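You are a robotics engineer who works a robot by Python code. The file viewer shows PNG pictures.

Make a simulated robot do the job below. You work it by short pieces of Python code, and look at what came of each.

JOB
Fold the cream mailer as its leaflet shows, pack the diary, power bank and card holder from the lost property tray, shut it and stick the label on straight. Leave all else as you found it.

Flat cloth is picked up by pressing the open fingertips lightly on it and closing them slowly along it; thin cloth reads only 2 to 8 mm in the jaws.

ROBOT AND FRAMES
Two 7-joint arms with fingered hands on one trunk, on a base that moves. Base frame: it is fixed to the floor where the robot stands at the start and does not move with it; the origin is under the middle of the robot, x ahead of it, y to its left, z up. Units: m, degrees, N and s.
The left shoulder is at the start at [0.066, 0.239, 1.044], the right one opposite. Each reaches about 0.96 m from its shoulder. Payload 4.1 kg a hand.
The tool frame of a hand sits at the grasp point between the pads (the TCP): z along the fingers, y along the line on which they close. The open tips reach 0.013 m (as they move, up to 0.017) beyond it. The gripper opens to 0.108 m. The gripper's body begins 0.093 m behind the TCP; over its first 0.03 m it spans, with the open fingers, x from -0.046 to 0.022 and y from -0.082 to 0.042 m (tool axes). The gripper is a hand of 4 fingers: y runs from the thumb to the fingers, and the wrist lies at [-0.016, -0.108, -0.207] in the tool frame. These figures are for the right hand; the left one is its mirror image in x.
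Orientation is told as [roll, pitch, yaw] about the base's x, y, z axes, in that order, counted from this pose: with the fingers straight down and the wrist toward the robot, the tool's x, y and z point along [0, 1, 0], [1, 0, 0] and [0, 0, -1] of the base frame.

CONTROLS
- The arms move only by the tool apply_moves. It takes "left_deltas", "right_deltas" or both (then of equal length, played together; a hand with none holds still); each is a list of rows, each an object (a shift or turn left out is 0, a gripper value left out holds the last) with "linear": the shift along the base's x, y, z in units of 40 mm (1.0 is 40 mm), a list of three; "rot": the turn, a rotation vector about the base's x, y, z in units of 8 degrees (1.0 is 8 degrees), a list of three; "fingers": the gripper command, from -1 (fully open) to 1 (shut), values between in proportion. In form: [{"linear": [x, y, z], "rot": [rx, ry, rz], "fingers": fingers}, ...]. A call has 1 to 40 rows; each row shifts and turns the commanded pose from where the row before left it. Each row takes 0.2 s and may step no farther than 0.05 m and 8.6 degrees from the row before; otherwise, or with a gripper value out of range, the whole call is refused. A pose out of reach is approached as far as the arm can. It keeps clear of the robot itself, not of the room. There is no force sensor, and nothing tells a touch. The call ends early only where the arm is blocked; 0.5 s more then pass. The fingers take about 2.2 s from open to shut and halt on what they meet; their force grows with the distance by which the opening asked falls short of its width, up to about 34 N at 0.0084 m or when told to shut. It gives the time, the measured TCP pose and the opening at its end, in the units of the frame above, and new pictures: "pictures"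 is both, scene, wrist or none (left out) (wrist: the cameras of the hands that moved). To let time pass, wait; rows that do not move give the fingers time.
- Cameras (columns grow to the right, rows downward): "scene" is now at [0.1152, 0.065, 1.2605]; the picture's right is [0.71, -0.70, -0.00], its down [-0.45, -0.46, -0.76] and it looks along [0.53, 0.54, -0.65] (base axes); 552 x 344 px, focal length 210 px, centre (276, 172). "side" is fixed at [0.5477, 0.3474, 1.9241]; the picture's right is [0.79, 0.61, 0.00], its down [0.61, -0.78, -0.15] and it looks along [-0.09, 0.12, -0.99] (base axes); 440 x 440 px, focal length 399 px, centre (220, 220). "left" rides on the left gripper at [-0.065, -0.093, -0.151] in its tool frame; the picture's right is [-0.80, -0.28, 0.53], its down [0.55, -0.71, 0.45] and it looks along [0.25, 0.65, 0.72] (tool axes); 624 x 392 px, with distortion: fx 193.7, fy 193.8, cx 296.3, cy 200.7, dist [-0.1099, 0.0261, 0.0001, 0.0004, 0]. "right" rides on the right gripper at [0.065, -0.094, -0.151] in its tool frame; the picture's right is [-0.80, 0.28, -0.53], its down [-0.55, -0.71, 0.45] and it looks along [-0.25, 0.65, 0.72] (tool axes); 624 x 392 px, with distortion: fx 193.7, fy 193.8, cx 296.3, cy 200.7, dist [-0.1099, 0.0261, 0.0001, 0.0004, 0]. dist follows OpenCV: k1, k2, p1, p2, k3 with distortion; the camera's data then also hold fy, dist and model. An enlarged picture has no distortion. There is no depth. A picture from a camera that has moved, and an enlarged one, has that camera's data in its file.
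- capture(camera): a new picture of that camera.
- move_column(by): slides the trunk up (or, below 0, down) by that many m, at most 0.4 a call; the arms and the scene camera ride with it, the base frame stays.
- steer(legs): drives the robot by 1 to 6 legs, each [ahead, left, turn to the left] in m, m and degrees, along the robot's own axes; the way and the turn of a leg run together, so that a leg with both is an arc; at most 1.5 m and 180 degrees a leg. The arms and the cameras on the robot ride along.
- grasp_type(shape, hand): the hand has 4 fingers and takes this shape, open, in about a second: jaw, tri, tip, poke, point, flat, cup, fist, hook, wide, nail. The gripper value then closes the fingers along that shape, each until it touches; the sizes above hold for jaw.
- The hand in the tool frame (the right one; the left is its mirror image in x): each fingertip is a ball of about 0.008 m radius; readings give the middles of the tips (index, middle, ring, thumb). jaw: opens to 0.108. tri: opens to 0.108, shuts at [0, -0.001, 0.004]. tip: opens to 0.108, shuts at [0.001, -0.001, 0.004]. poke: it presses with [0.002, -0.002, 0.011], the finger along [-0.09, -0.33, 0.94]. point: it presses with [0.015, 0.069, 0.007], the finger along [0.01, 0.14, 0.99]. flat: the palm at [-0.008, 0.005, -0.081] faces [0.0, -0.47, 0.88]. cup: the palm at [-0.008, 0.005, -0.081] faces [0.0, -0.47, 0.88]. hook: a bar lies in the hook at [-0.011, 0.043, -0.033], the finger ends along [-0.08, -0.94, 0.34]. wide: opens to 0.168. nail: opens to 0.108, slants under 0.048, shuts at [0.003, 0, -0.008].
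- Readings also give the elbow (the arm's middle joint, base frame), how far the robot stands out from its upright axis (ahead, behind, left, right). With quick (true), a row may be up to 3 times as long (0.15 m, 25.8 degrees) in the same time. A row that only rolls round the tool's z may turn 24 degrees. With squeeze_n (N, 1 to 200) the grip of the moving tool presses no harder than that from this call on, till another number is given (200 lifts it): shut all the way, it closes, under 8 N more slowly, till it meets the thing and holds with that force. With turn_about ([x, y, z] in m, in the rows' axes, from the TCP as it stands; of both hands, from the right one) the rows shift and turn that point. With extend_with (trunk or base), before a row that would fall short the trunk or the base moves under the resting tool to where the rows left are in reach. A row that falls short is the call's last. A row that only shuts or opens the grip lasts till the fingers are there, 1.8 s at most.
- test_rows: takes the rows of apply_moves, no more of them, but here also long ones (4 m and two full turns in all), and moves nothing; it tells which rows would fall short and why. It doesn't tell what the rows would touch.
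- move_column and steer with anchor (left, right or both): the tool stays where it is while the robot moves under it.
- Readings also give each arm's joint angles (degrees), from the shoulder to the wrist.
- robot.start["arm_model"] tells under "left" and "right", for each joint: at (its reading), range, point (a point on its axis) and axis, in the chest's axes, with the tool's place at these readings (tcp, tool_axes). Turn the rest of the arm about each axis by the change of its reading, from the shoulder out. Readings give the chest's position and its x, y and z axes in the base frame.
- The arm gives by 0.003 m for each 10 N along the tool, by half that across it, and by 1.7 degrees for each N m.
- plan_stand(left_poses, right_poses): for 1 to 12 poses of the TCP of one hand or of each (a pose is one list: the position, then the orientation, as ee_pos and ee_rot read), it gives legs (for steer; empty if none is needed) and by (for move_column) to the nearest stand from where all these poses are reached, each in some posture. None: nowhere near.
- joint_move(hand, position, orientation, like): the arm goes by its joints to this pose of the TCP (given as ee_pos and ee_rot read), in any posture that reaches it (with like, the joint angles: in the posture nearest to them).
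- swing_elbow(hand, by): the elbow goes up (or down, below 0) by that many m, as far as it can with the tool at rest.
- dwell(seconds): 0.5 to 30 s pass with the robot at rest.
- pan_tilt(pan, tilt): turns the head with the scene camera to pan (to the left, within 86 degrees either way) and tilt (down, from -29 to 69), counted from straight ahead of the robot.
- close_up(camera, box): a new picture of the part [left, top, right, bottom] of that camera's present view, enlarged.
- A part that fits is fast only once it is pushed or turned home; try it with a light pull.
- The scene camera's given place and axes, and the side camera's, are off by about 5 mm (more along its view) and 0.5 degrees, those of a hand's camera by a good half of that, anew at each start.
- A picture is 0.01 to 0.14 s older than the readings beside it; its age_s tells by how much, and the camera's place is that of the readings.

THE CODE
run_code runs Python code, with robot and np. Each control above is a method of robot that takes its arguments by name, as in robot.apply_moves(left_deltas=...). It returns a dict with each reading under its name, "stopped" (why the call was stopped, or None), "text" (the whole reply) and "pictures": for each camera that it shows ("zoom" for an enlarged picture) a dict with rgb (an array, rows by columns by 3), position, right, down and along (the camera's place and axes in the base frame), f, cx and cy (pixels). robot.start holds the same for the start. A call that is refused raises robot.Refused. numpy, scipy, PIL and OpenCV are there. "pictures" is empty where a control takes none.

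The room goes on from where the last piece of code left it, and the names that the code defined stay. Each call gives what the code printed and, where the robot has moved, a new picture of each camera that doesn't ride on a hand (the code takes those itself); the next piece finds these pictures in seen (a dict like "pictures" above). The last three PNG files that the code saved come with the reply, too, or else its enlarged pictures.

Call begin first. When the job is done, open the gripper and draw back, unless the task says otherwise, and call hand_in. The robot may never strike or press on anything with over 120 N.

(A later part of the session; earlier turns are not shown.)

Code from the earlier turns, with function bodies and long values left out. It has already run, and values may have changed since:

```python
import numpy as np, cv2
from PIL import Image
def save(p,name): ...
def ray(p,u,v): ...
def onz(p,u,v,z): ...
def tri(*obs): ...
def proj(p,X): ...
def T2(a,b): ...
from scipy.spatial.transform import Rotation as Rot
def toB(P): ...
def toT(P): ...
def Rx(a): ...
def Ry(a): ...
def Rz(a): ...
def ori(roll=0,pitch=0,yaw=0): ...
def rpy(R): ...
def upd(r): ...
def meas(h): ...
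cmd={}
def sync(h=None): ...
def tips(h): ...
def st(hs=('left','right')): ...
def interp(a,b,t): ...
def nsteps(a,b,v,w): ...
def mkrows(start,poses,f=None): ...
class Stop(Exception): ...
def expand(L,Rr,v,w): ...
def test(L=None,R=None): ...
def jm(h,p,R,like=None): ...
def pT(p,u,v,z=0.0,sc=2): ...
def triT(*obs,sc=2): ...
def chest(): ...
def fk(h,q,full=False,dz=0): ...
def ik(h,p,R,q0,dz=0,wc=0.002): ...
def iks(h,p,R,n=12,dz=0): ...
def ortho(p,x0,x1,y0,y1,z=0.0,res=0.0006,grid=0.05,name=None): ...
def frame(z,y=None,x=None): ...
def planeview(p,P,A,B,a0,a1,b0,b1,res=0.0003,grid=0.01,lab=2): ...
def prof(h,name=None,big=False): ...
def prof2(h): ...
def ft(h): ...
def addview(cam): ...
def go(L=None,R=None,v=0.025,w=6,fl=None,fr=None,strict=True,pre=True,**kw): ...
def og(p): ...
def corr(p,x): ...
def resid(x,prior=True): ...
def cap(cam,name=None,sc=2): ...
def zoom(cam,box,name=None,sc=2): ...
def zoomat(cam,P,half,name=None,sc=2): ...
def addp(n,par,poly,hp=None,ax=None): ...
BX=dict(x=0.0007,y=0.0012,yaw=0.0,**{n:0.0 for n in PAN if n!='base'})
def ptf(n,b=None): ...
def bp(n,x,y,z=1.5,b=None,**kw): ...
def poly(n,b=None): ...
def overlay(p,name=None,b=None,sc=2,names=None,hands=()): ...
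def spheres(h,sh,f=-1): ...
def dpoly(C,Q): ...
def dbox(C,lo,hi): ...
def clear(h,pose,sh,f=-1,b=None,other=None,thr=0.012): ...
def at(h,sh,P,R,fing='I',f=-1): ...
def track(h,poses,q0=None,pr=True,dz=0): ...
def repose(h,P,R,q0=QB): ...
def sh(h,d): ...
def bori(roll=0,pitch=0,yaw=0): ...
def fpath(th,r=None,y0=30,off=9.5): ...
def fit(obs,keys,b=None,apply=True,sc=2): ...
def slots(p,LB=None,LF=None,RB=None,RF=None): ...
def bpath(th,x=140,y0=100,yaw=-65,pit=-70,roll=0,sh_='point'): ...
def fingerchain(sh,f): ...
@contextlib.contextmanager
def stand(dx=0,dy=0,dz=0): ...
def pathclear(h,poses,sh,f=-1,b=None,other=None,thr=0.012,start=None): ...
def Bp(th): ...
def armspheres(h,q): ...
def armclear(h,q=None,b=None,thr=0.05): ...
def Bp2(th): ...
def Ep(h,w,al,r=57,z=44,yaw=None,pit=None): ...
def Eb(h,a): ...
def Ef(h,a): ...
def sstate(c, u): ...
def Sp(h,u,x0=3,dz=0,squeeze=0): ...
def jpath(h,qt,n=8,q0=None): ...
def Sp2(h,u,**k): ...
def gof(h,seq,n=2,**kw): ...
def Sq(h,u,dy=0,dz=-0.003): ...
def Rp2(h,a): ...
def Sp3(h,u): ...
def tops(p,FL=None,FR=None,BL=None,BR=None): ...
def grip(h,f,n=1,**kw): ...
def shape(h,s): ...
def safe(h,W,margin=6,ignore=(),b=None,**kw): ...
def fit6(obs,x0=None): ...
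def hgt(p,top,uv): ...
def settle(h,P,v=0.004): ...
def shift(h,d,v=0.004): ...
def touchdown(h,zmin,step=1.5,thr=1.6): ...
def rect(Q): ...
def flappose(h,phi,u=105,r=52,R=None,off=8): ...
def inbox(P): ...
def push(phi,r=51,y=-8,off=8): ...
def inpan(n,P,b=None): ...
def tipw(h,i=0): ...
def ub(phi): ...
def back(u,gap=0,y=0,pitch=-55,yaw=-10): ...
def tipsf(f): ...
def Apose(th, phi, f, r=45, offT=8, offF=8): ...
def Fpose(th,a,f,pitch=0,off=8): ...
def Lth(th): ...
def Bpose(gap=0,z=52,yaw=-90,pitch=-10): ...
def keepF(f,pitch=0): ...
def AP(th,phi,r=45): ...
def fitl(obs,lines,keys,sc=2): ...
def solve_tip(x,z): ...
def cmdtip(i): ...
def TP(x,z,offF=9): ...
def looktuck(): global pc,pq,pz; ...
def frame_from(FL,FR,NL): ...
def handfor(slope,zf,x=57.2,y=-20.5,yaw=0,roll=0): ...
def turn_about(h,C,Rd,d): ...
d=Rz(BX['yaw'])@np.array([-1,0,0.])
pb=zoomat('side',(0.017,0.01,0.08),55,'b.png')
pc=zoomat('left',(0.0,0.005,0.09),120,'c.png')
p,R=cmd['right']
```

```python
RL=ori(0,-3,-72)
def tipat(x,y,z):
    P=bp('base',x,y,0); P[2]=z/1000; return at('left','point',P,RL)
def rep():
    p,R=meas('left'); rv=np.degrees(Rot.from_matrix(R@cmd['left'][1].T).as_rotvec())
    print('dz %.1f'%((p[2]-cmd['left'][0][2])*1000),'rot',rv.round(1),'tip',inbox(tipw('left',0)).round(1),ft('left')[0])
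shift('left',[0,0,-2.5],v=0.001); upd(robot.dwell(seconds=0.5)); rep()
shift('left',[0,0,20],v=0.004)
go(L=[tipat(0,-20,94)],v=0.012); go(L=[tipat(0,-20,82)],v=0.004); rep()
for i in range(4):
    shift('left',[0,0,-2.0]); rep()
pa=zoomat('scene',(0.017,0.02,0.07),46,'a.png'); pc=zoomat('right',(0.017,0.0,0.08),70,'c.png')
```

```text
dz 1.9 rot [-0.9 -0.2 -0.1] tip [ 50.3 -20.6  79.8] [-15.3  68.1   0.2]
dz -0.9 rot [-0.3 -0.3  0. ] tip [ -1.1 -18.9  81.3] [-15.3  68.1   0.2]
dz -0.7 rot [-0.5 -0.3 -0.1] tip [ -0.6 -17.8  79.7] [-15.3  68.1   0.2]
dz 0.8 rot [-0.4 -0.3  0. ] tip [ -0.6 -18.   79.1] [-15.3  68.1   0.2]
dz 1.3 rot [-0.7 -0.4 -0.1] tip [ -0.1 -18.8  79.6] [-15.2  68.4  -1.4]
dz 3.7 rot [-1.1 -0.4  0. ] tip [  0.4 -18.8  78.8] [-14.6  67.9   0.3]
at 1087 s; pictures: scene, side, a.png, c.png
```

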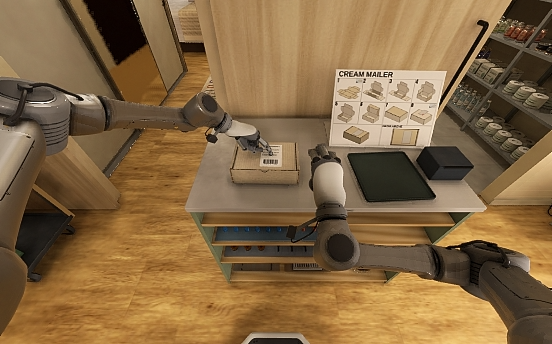

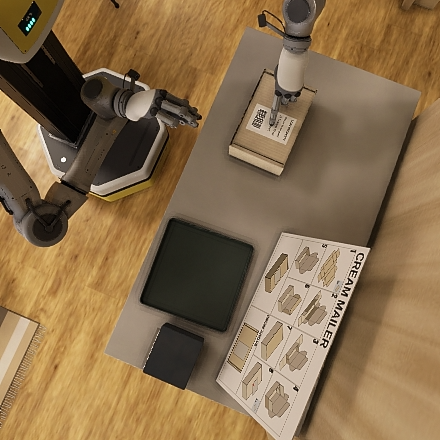

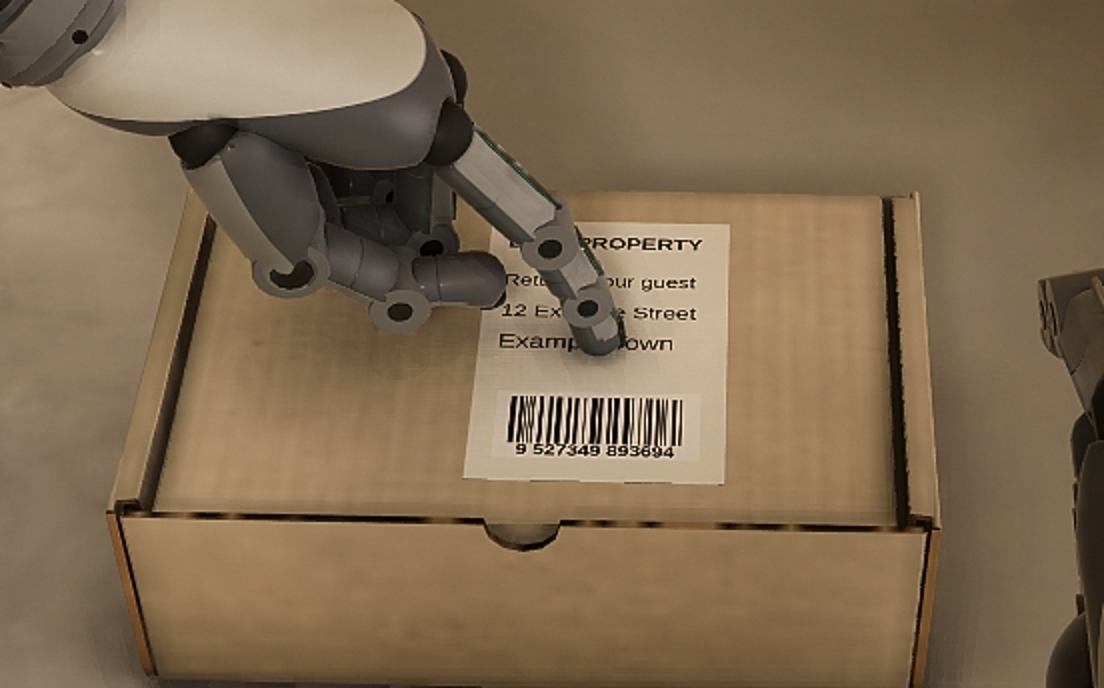

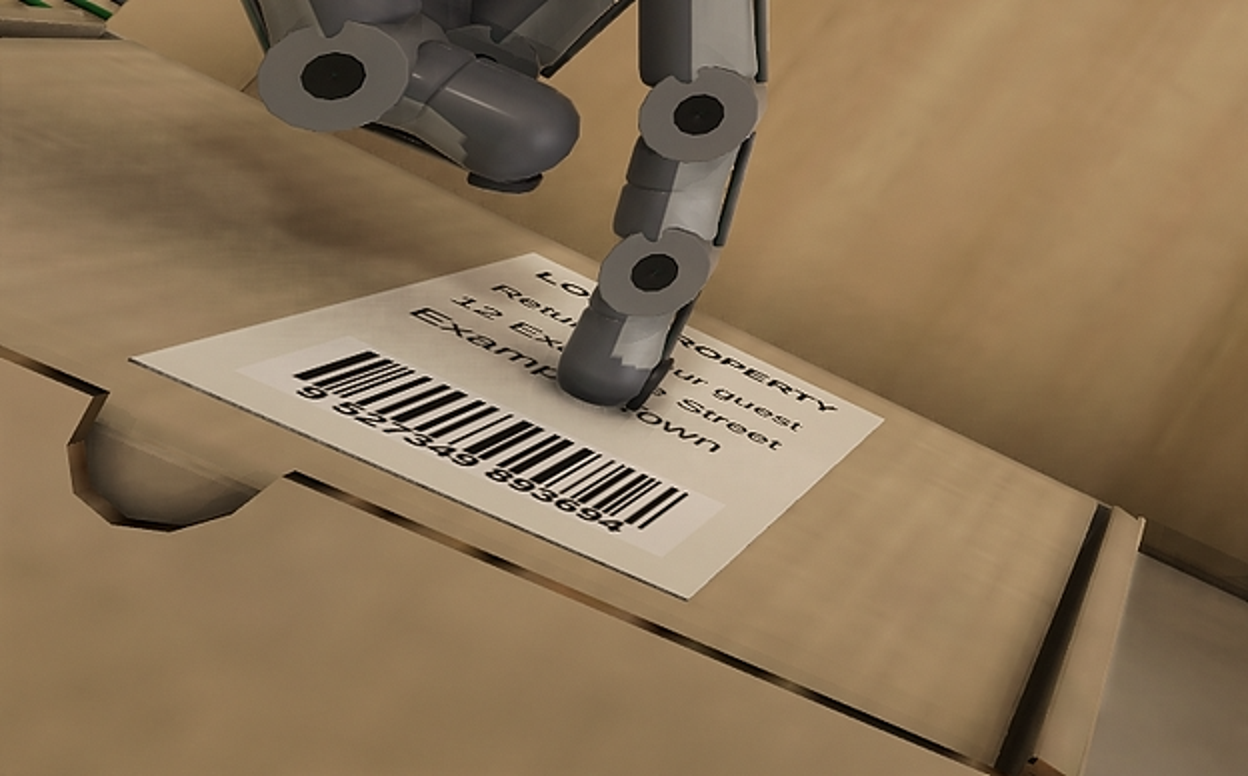

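```python
shift('left',[0,0,-2.5],v=0.001); upd(robot.dwell(seconds=0.8)); rep()
def press(x,y,depth=8.0):
    zc=79.7+0.03*x
    shift('left',[0,0,max(0,zc+10-(inbox(tipw('left',0))[2]))+6],v=0.005)
    go(L=[tipat(x,y,zc+11)],v=0.012); go(L=[tipat(x,y,zc+1)],v=0.004); go(L=[tipat(x,y,zc-depth)],v=0.002)
    upd(robot.dwell(seconds=0.7)); print((x,y),end=' '); rep()
for x,y in [(-24,-20),(-47,-20),(-47,7),(-47,-47),(-24,-47),(0,-47),(24,-47),(47,-47)]: press(x,y)
pa=zoomat('scene',(0.017,0.02,0.07),46,'a.png')
```

```text
dz 3.7 rot [-1.8 -0.6 -0.1] tip [ -0.4 -18.2  77.1] [-14.6  67.9   0.3]
(-24, -20) dz 5.9 rot [-1.6 -0.6  0. ] tip [-23.8 -16.8  79.8] [-15.2  69.1  -0.9]
(-47, -20) dz 4.3 rot [-1.6 -0.5  0.1] tip [-47.3 -18.1  76.8] [-15.   68.4  -0.2]
(-47, 7) dz 4.9 rot [-1.2 -0.5 -0.1] tip [-47.5   6.6  77. ] [-14.7  69.5  -0.2]
(-47, -47) dz 5.3 rot [-1.5 -0.3 -0.3] tip [-48.4 -47.2  78.2] [-15.4  68.3  -0.8]
(-24, -47) dz 5.9 rot [-1.3 -0.3 -0.1] tip [-23.7 -46.8  78.3] [-14.5  67.9   0.1]
(0, -47) dz 4.0 rot [-1.5 -0.3 -0. ] tip [ -0.1 -45.7  79.4] [-14.8  68.7  -1.9]
(24, -47) dz 5.3 rot [-1.6 -0.3 -0.2] tip [ 23.7 -45.6  81. ] [-14.3  67.9  -1.3]
(47, -47) dz 4.8 rot [-1.4 -0.3 -0.3] tip [ 45.4 -46.3  80.9] [-15.   68.8  -1.2]
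at 1132 s; pictures: scene, side, a.png
```

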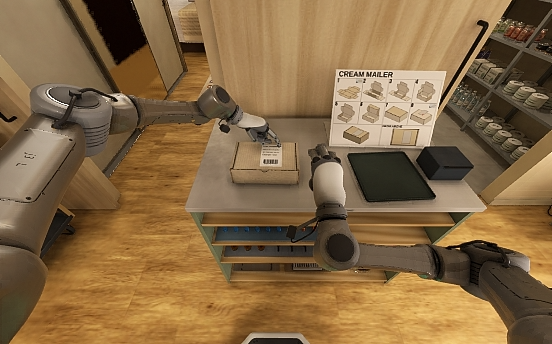

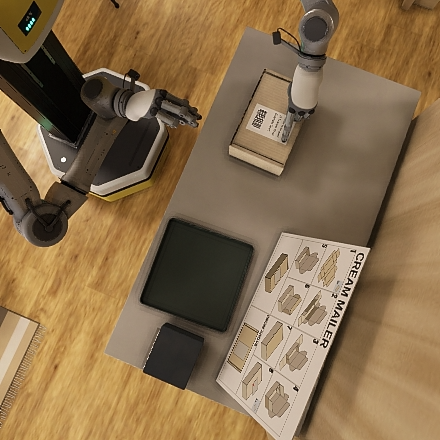

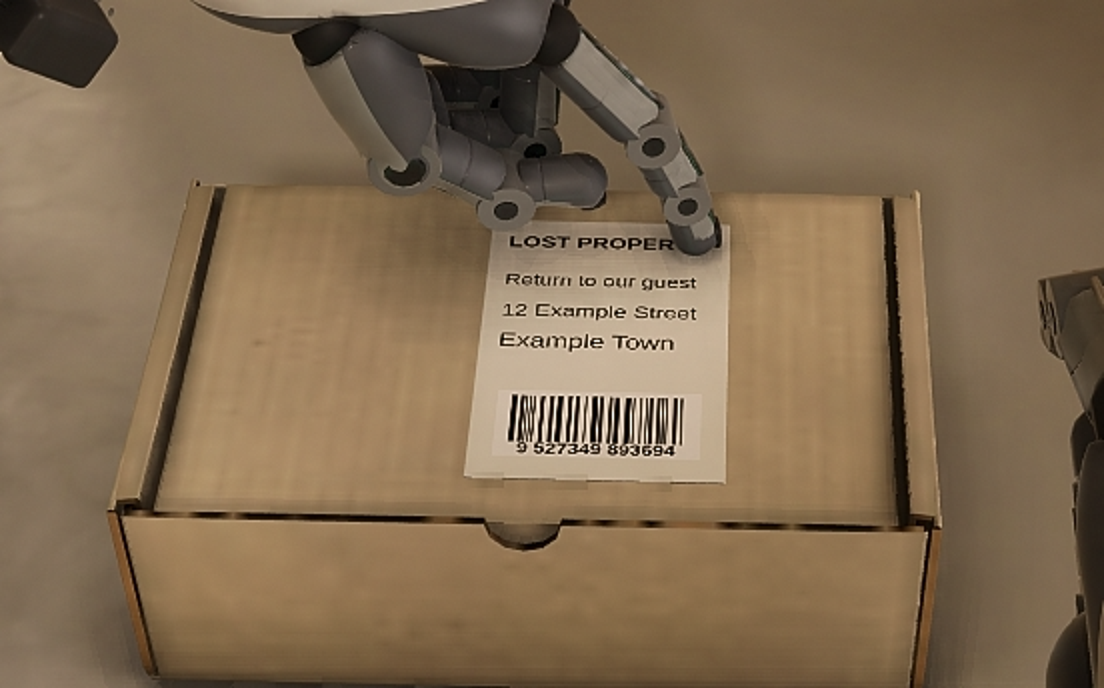

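```python
for x,y in [(47,-20),(47,7),(24,7),(0,7),(-24,7),(24,-20)]: press(x,y)
shift('left',[0,0,25],v=0.005)
p,R=cmd['left']
safe('left',[(p+np.array([0,0.02,0.04]),R),(p+np.array([-0.02,0.14,0.05]),R)],v=0.015); st()
pa=zoomat('scene',(0.017,0.02,0.07),46,'a.png'); pb=zoomat('side',(0.017,0.02,0.07),58,'b.png'); pc=zoomat('right',(0.017,0.0,0.07),60,'c.png')
```

```text
(47, -20) dz 5.6 rot [-1.3 -0.3 -0.1] tip [ 46.3 -19.3  81. ] [-15.3  67.9  -0.7]
(47, 7) dz 4.3 rot [-1.3 -0.3 -0.2] tip [47.5  6.1 80.1] [-14.9  68.8  -1. ]
(24, 7) dz 5.4 rot [-1.3 -0.5 -0.2] tip [23.7  6.9 79.8] [-15.8  69.3  -0.2]
(0, 7) dz 6.1 rot [-1.4 -0.3 -0.2] tip [ 1.3  7.6 79.3] [-15.3  68.    0.1]
(-24, 7) dz 5.6 rot [-1.3 -0.3 -0.2] tip [-25.7   9.5  77.5] [-15.4  67.6   0.6]
(24, -20) dz 6.2 rot [-1.5 -0.3 -0.2] tip [ 24.1 -18.5  81.2] [-14.4  67.4  -0.8]
left pos [ 13.3025 214.7494 143.4   ] rpy [  0.   -3.2 -72.2] err [ 0.   1.5 -0.5] [-0.2 -0.1 -0.2] w 0.0002 point J [84.9, 62.2, -103.5, 72.6, -28.1, 45.9, 103.8]
right pos [-147.3374 -113.4345  206.2   ] rpy [ -0.9 -70.    1. ] err [ 0.5 -0.2 -0.4] [-0.3 -0.   0.2] w 0.0104 tri J [32.6, 40.8, -73.4, 126.6, -65.6, -85.6, 89.2]
at 1168 s; pictures: scene, side, a.png, b.png, c.png
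```

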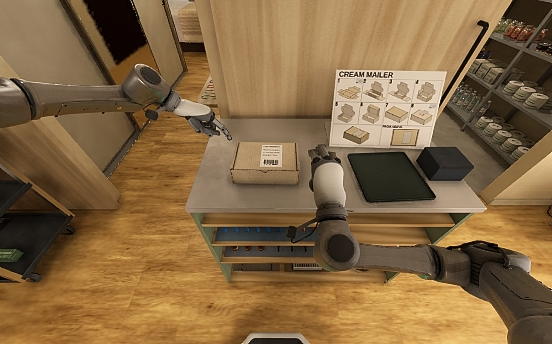

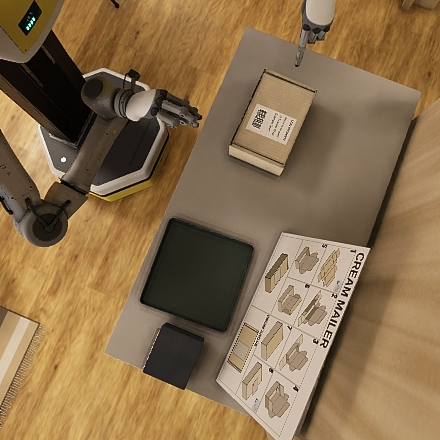

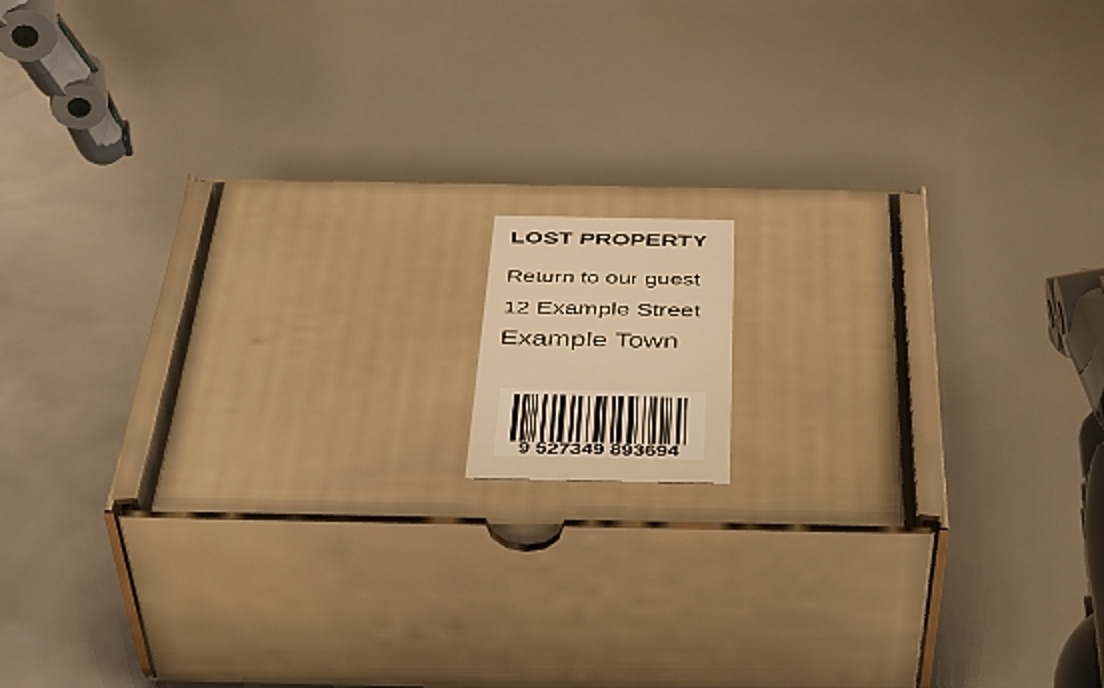

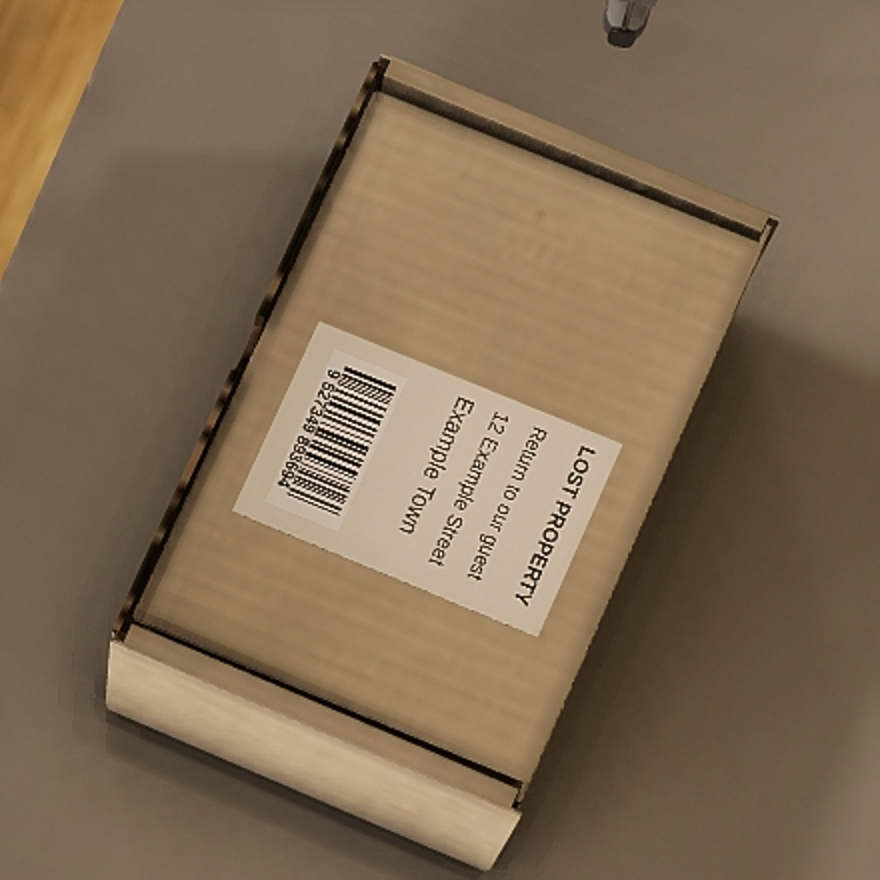

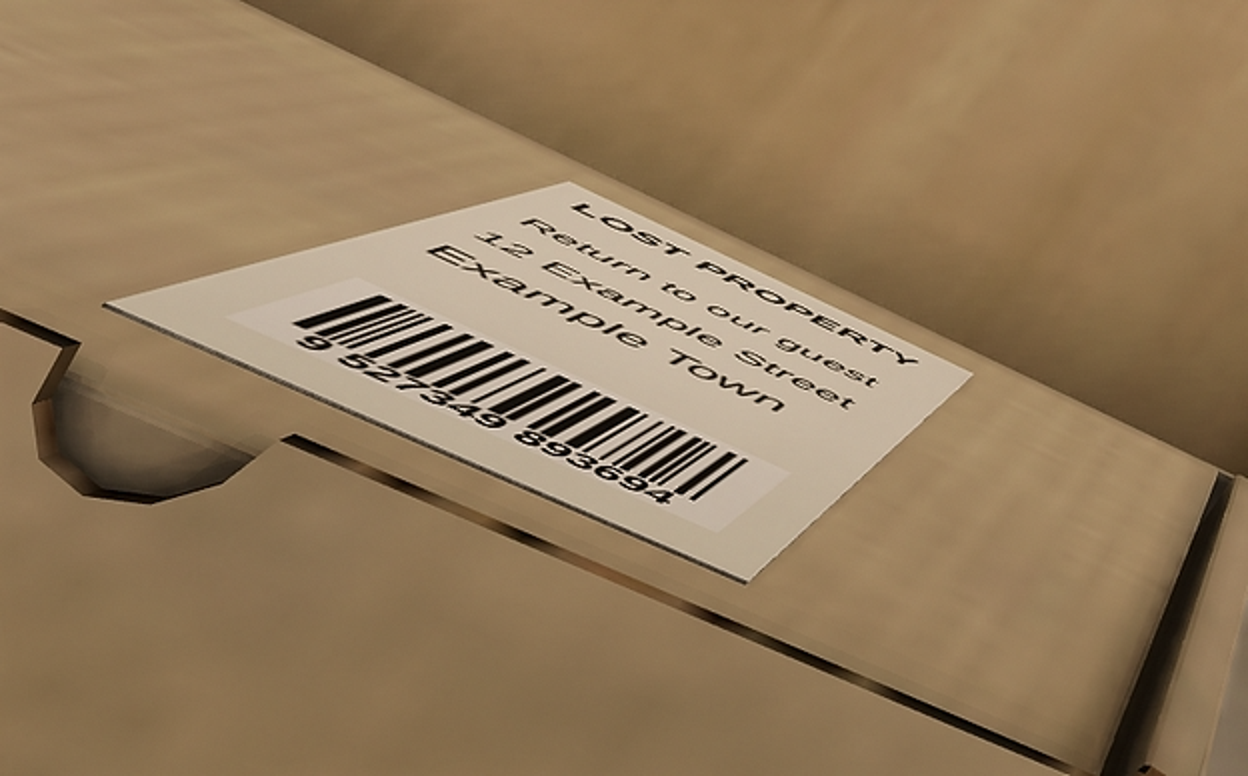

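```python
fit(tops(pa,(105,511),(949,529),(189,176),(925,185))+tops(pb,(381,55),(111,636),(779,218),(521,810)),['x','y','yaw'])
Q=[]
for n,obs in [('NL',[(pa,466,477),(pb,320,321),(pc,103,304)]),('FL',[(pa,494,215),(pb,622,444),(pc,569,181)]),('FR',[(pa,734,220),(pb,537,637),(pc,973,374)]),('NR',[(pa,730,483),(pb,232,510),(pc,748,581)])]:
    x,e=triT(*obs); Q.append(inbox(x)); print(n,inbox(x).round(1),e)
print(rect(Q))
pz=zoomat('scene',(0.16,-0.565,0.045),32,'a.png')
pw=zoomat('scene',(0.18,-0.45,0.13),70,'b.png')
```

```text
{'x': 0.0164, 'y': 0.0247, 'yaw': -1.3658} res [-1.9 -0.  -2.4 -1.2 -1.3 -0.6 -1.8  3.1  0.1 -3.4 -1.1  6.2  0.8 -1.8 -2.2  7.1]
NL [-56.4  18.   72. ] [0.5 0.6 0.6]
FL [57.3 17.7 76. ] [0.5 0.3 0.7]
FR [ 57.  -58.4  75.9] [0.4 0.3 0.4]
NR [-57.1 -58.1  72.4] [0.5 0.6 0.5]
{'c': array([  0.2068, -20.1854,  74.0799]), 'dx': np.float64(113.93123618197673), 'dy': np.float64(76.06308144305578), 'yaw': np.float64(-0.2580011987634807)}
at 1168 s; pictures: a.png, b.png
```

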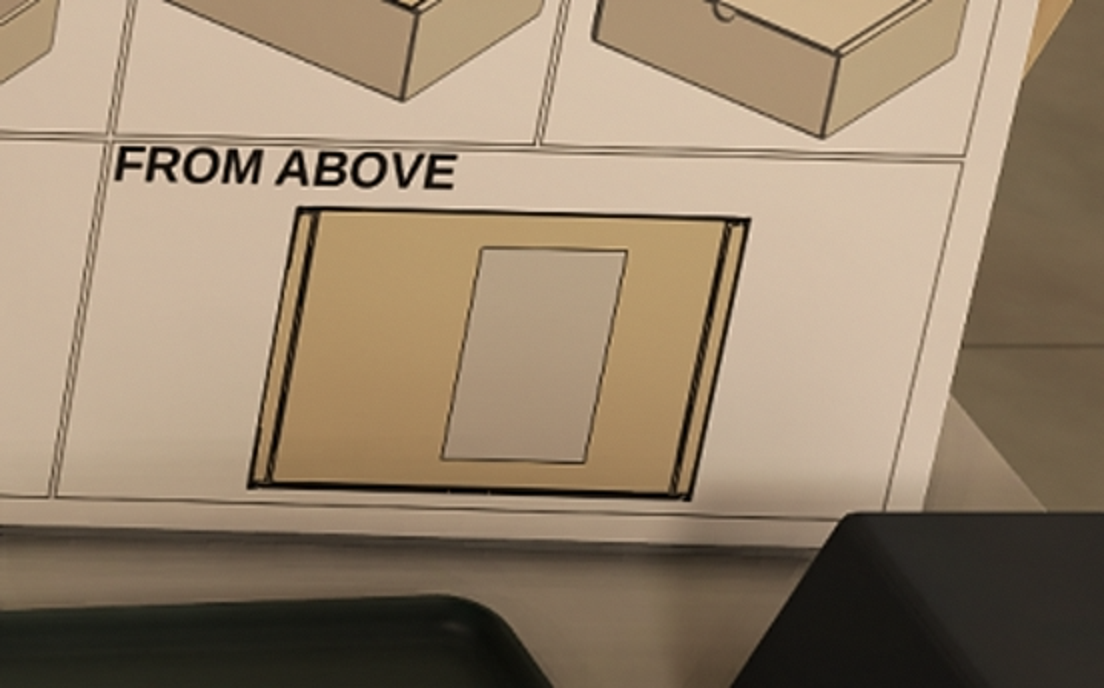

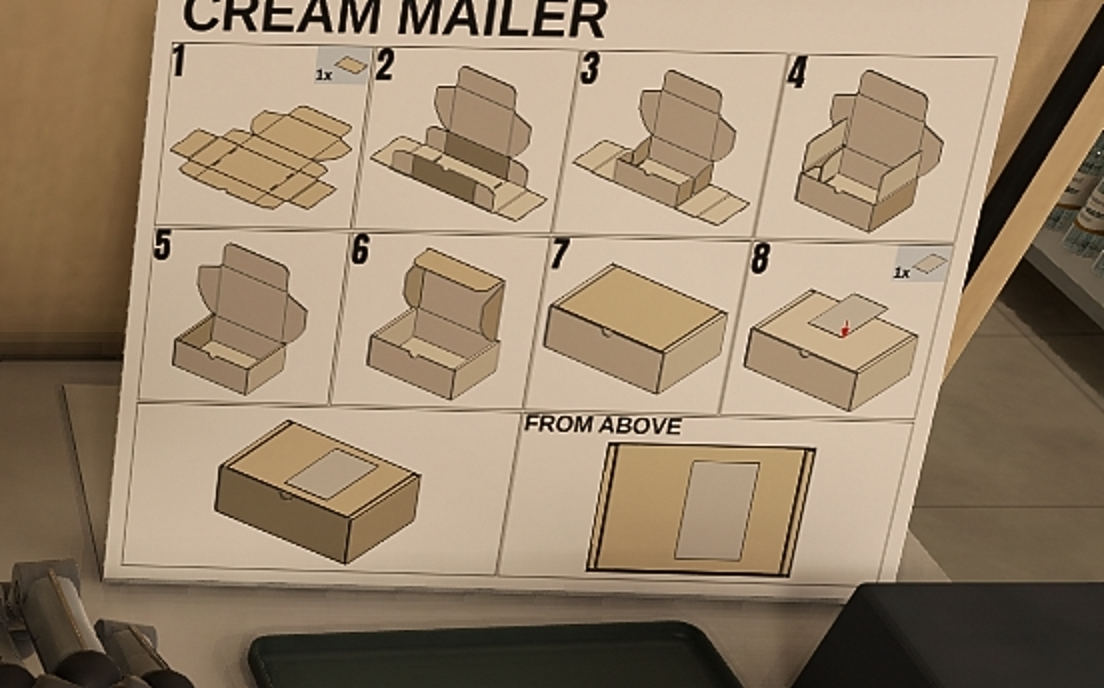

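```python
H=cv2.getPerspectiveTransform(np.float32([(297,207),(750,218),(690,500),(248,488)]),np.float32([(77.5,120),(77.5,-120),(-77.5,-120),(-77.5,120)]))
print(cv2.perspectiveTransform(np.float32([[(482,248),(628,250),(585,463),(441,459)]]),H).round(1))
box0=[206,62,322,178]
q0=zoom('side',box0)
safe('left',[tipat(-44,-30,130),tipat(-44,-30,92)],margin=2,v=0.015)
go(L=[tipat(-44,-30,79)],v=0.004); go(L=[tipat(-44,-30,75.5)],v=0.002); rep()
go(L=[tipat(-44,-23,75.5)],v=0.001); rep()
shift('left',[0,0,20],v=0.004)
p,R=cmd['left']
safe('left',[(p+np.array([0,0.02,0.04]),R),(p+np.array([0.0,0.16,0.05]),R)],v=0.015); st()
q1=zoom('side',box0)
Image.fromarray(np.hstack([q0['rgb'],q1['rgb'],np.clip(np.abs(q0['rgb'].astype(int)-q1['rgb'])*3,0,255).astype(np.uint8)])).save('a.png')
pb=zoomat('side',(0.017,0.02,0.07),58,'b.png')
```

```text
[[[ 57.9  18. ]
  [ 58.8 -59.3]
  [-58.4 -59.4]
  [-58.3  18.5]]]
dz 2.1 rot [-0.4 -0.1 -0.1] tip [-44.  -29.3  78.8] [-14.4  67.4  -0.8]
dz 2.1 rot [-0.5  0.  -0.2] tip [-44.4 -23.5  79. ] [-14.4  67.4  -0.8]
left pos [-31.6043 231.4235 140.3   ] rpy [ -0.1  -3.1 -72. ] err [ 3.3 -0.5 -1.6] [-0.1  0.1 -0. ] w 0.1038 point J [84.1, 69.3, -103.6, 82.9, -31.0, 42.3, 105.2]
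right pos [-147.0002 -114.872   205.8   ] rpy [ -1.  -69.8   1. ] err [ 0.8 -1.7 -0.8] [-0.3  0.2  0.1] w 0.0104 tri J [32.6, 40.8, -73.4, 126.6, -65.5, -85.6, 89.2]
at 1179 s; pictures: scene, side, a.png, b.png
```

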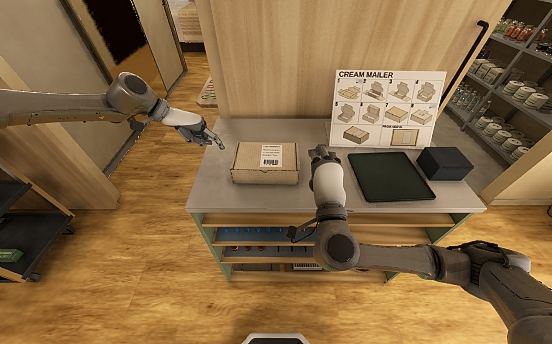

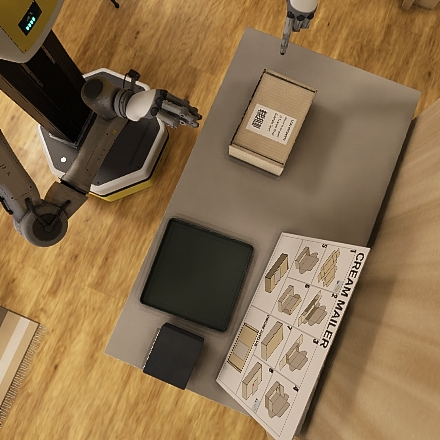

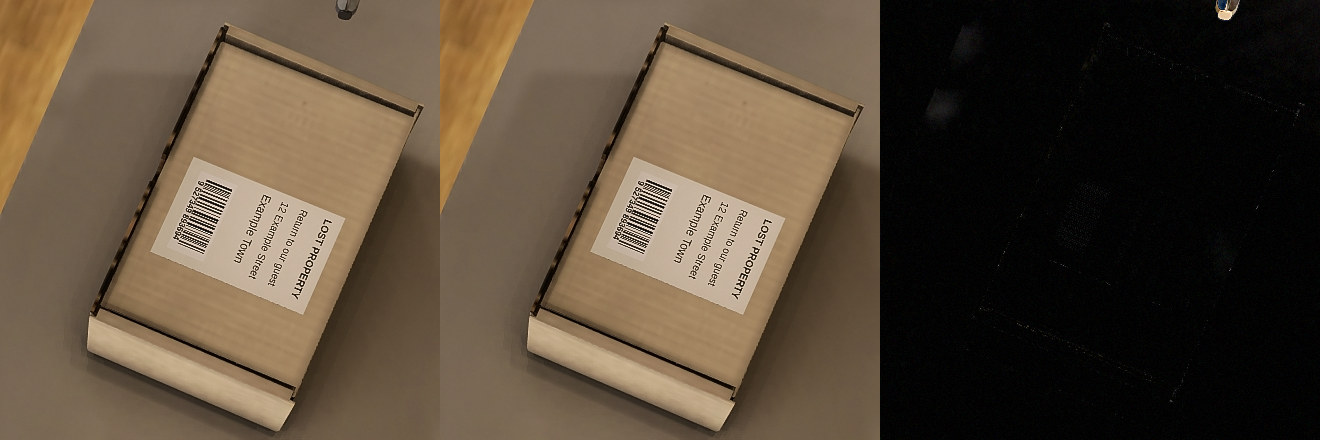

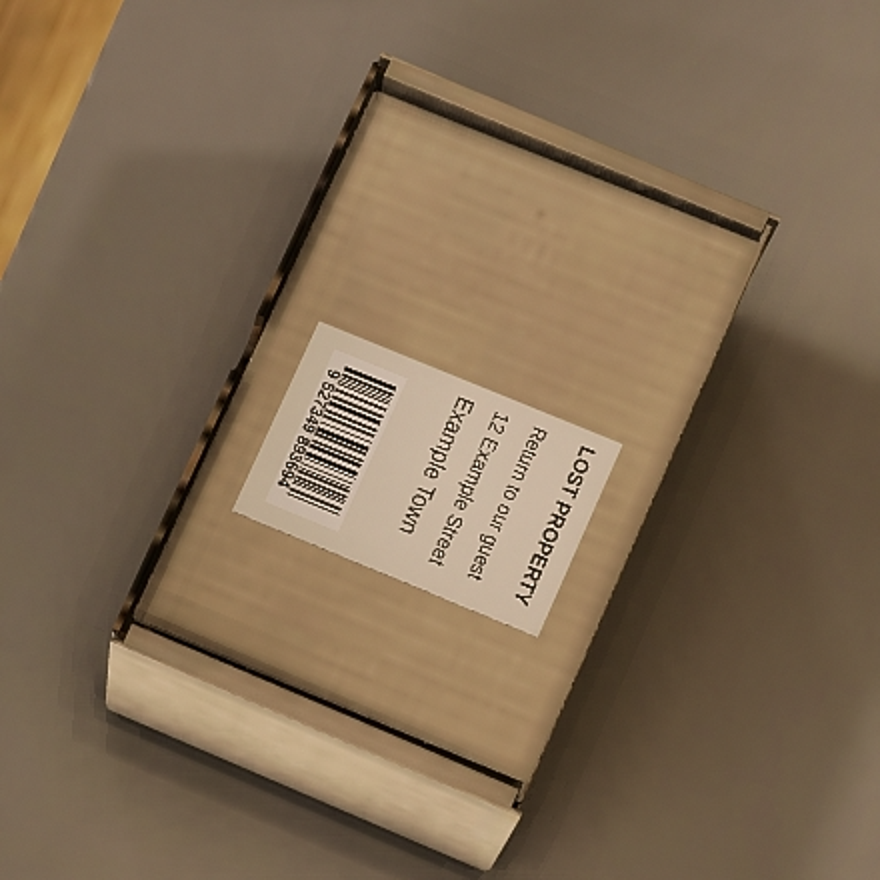

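```python
pl,Rl_=cmd['left']; pr,Rr_=cmd['right']
safe('left',[(np.array([-0.24,0.33,0.22]),ori(0,-10,-55))],v=0.02)
safe('right',[(np.array([-0.21,-0.30,0.24]),ori(0,-65,0))],v=0.02)
shape('left','jaw'); shape('right','jaw')
grip('left',-1,2); grip('right',-1,2)
upd(robot.dwell(seconds=5)); st()
s0=robot.start['pictures']['side']['rgb']; s1=cap('side')['rgb']
im=np.hstack([s0,s1]); Image.fromarray(im).resize((im.shape[1]*2,im.shape[0]*2),Image.BICUBIC).save('a.png')
cap('scene','b.png'); zoomat('scene',(0.017,0.02,0.06),48,'c.png')
```

```text
left pos [-238.9673  331.6014  220.5   ] rpy [  0.2  -9.8 -55. ] err [1.  1.6 0.5] [ 0.3 -0.   0. ] w 0.1052 jaw J [82.3, 112.5, -102.9, 122.1, -36.5, 32.0, 113.4]
right pos [-207.0135 -297.7527  240.9   ] rpy [ -0.3 -65.1   0.2] err [3.  2.2 0.9] [-0.1 -0.1 -0.1] w 0.1049 jaw J [18.5, 82.1, -66.1, 143.3, -63.0, -78.4, 114.1]
at 1192 s; pictures: scene, side, a.png, b.png, c.png
```

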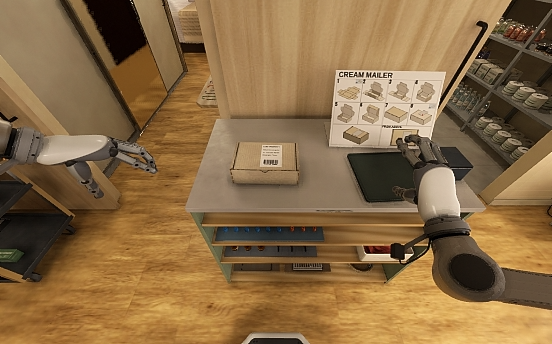

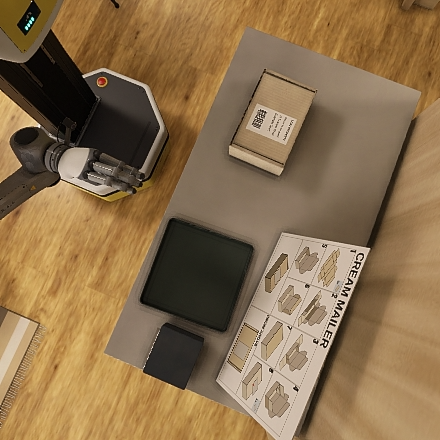

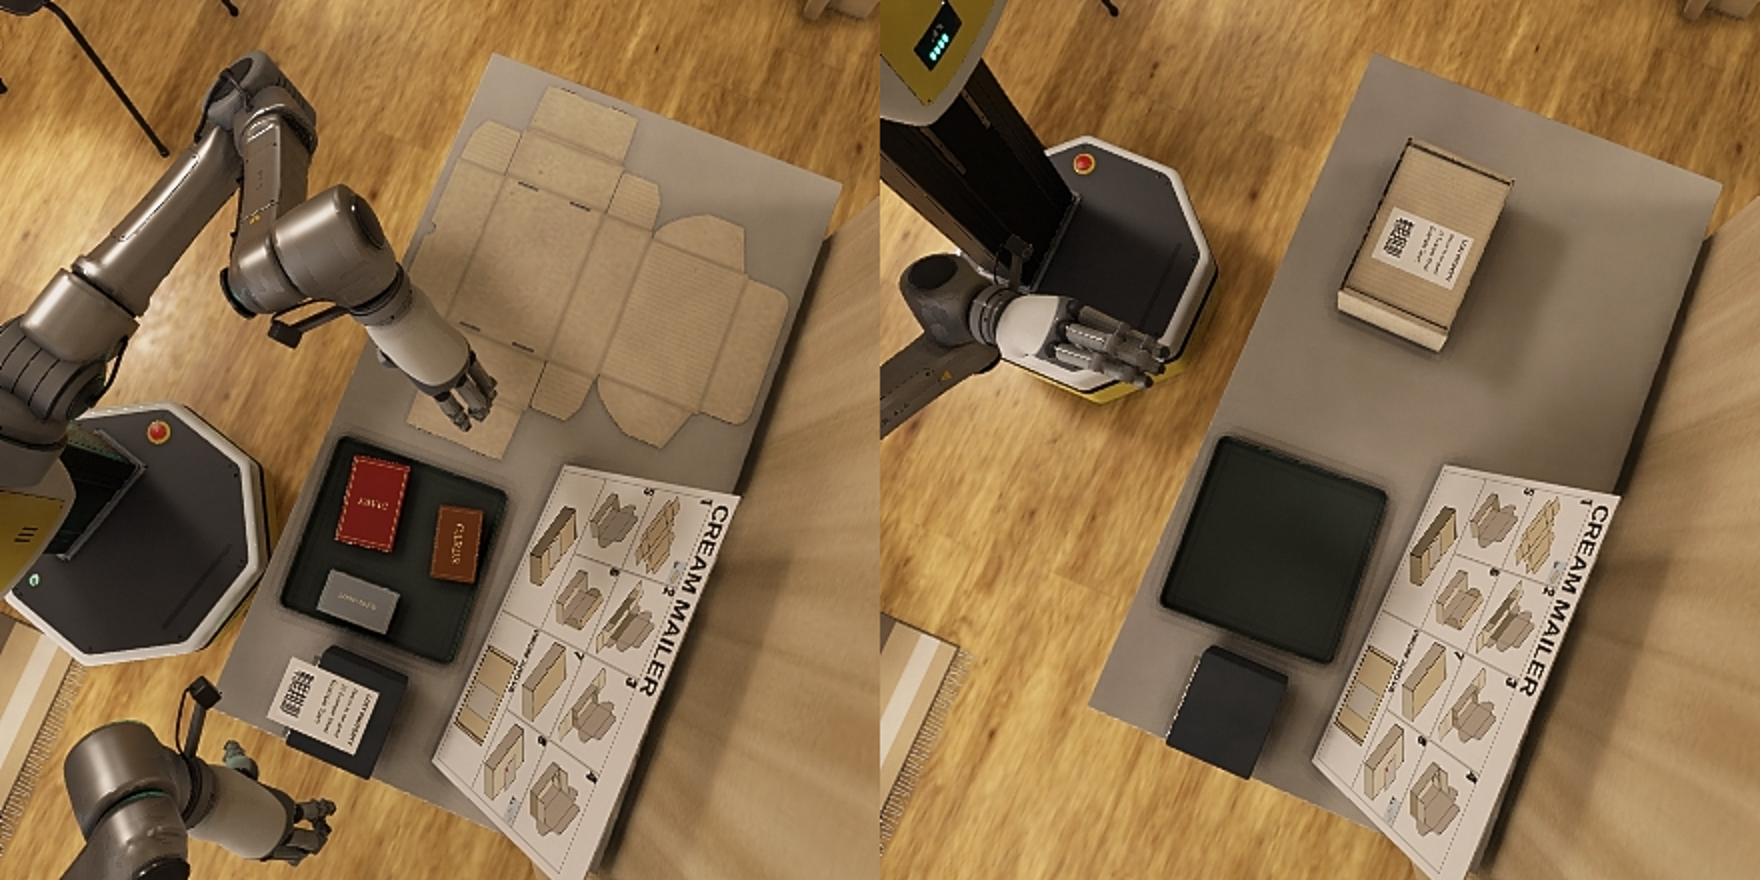

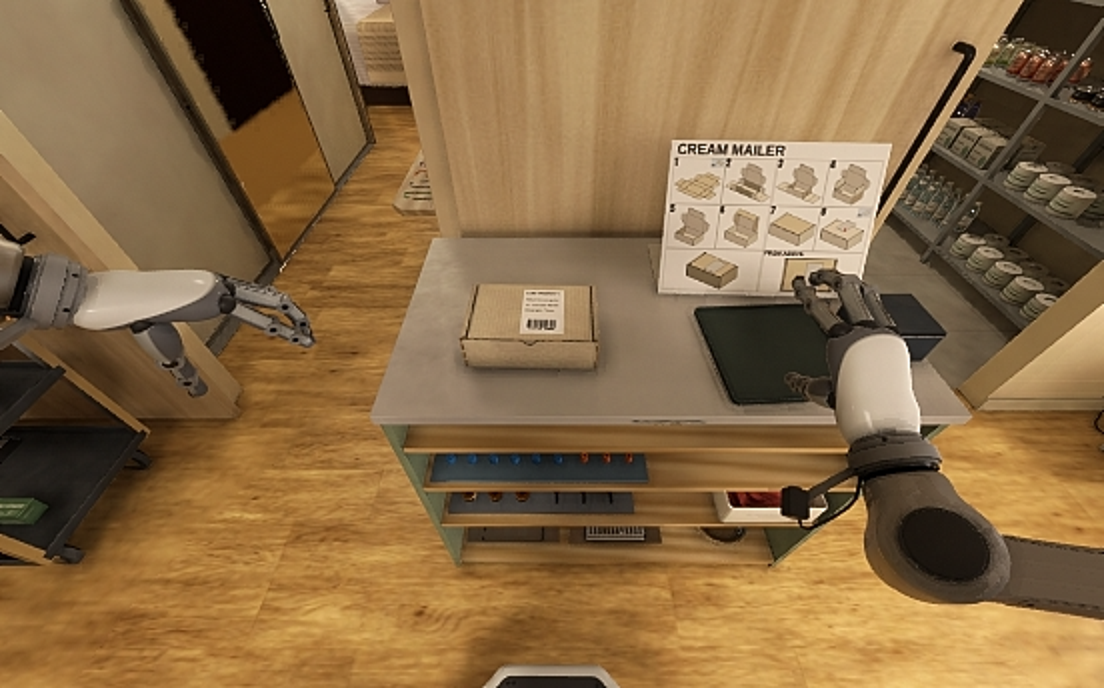

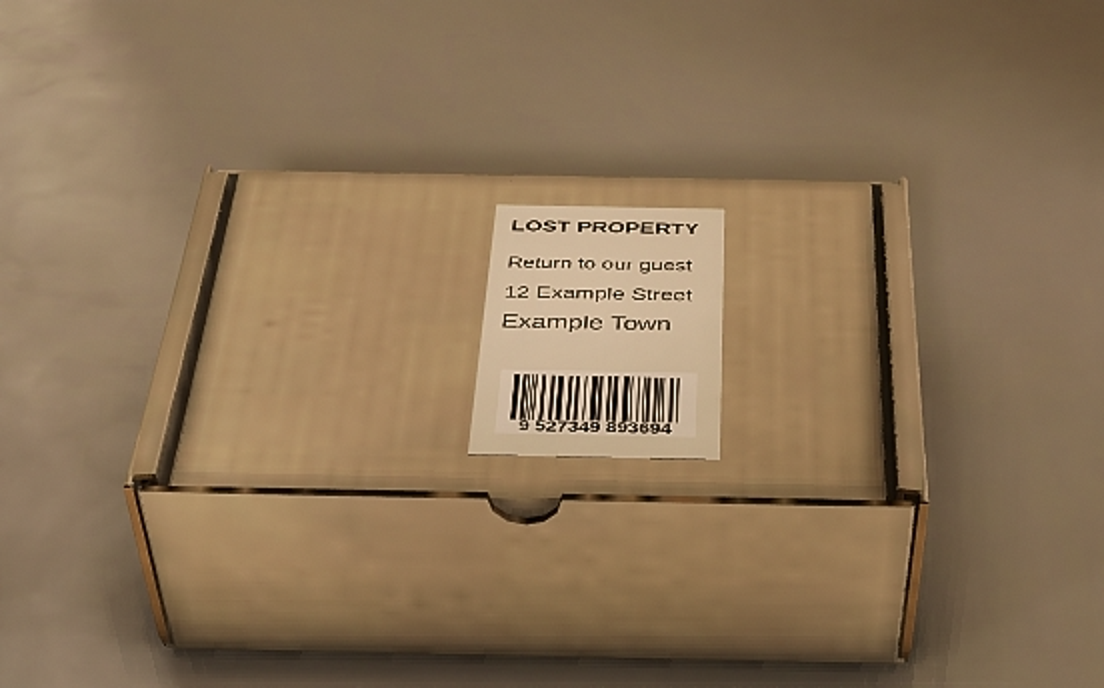

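Request:
hand_in()

```text
Handed in.
```

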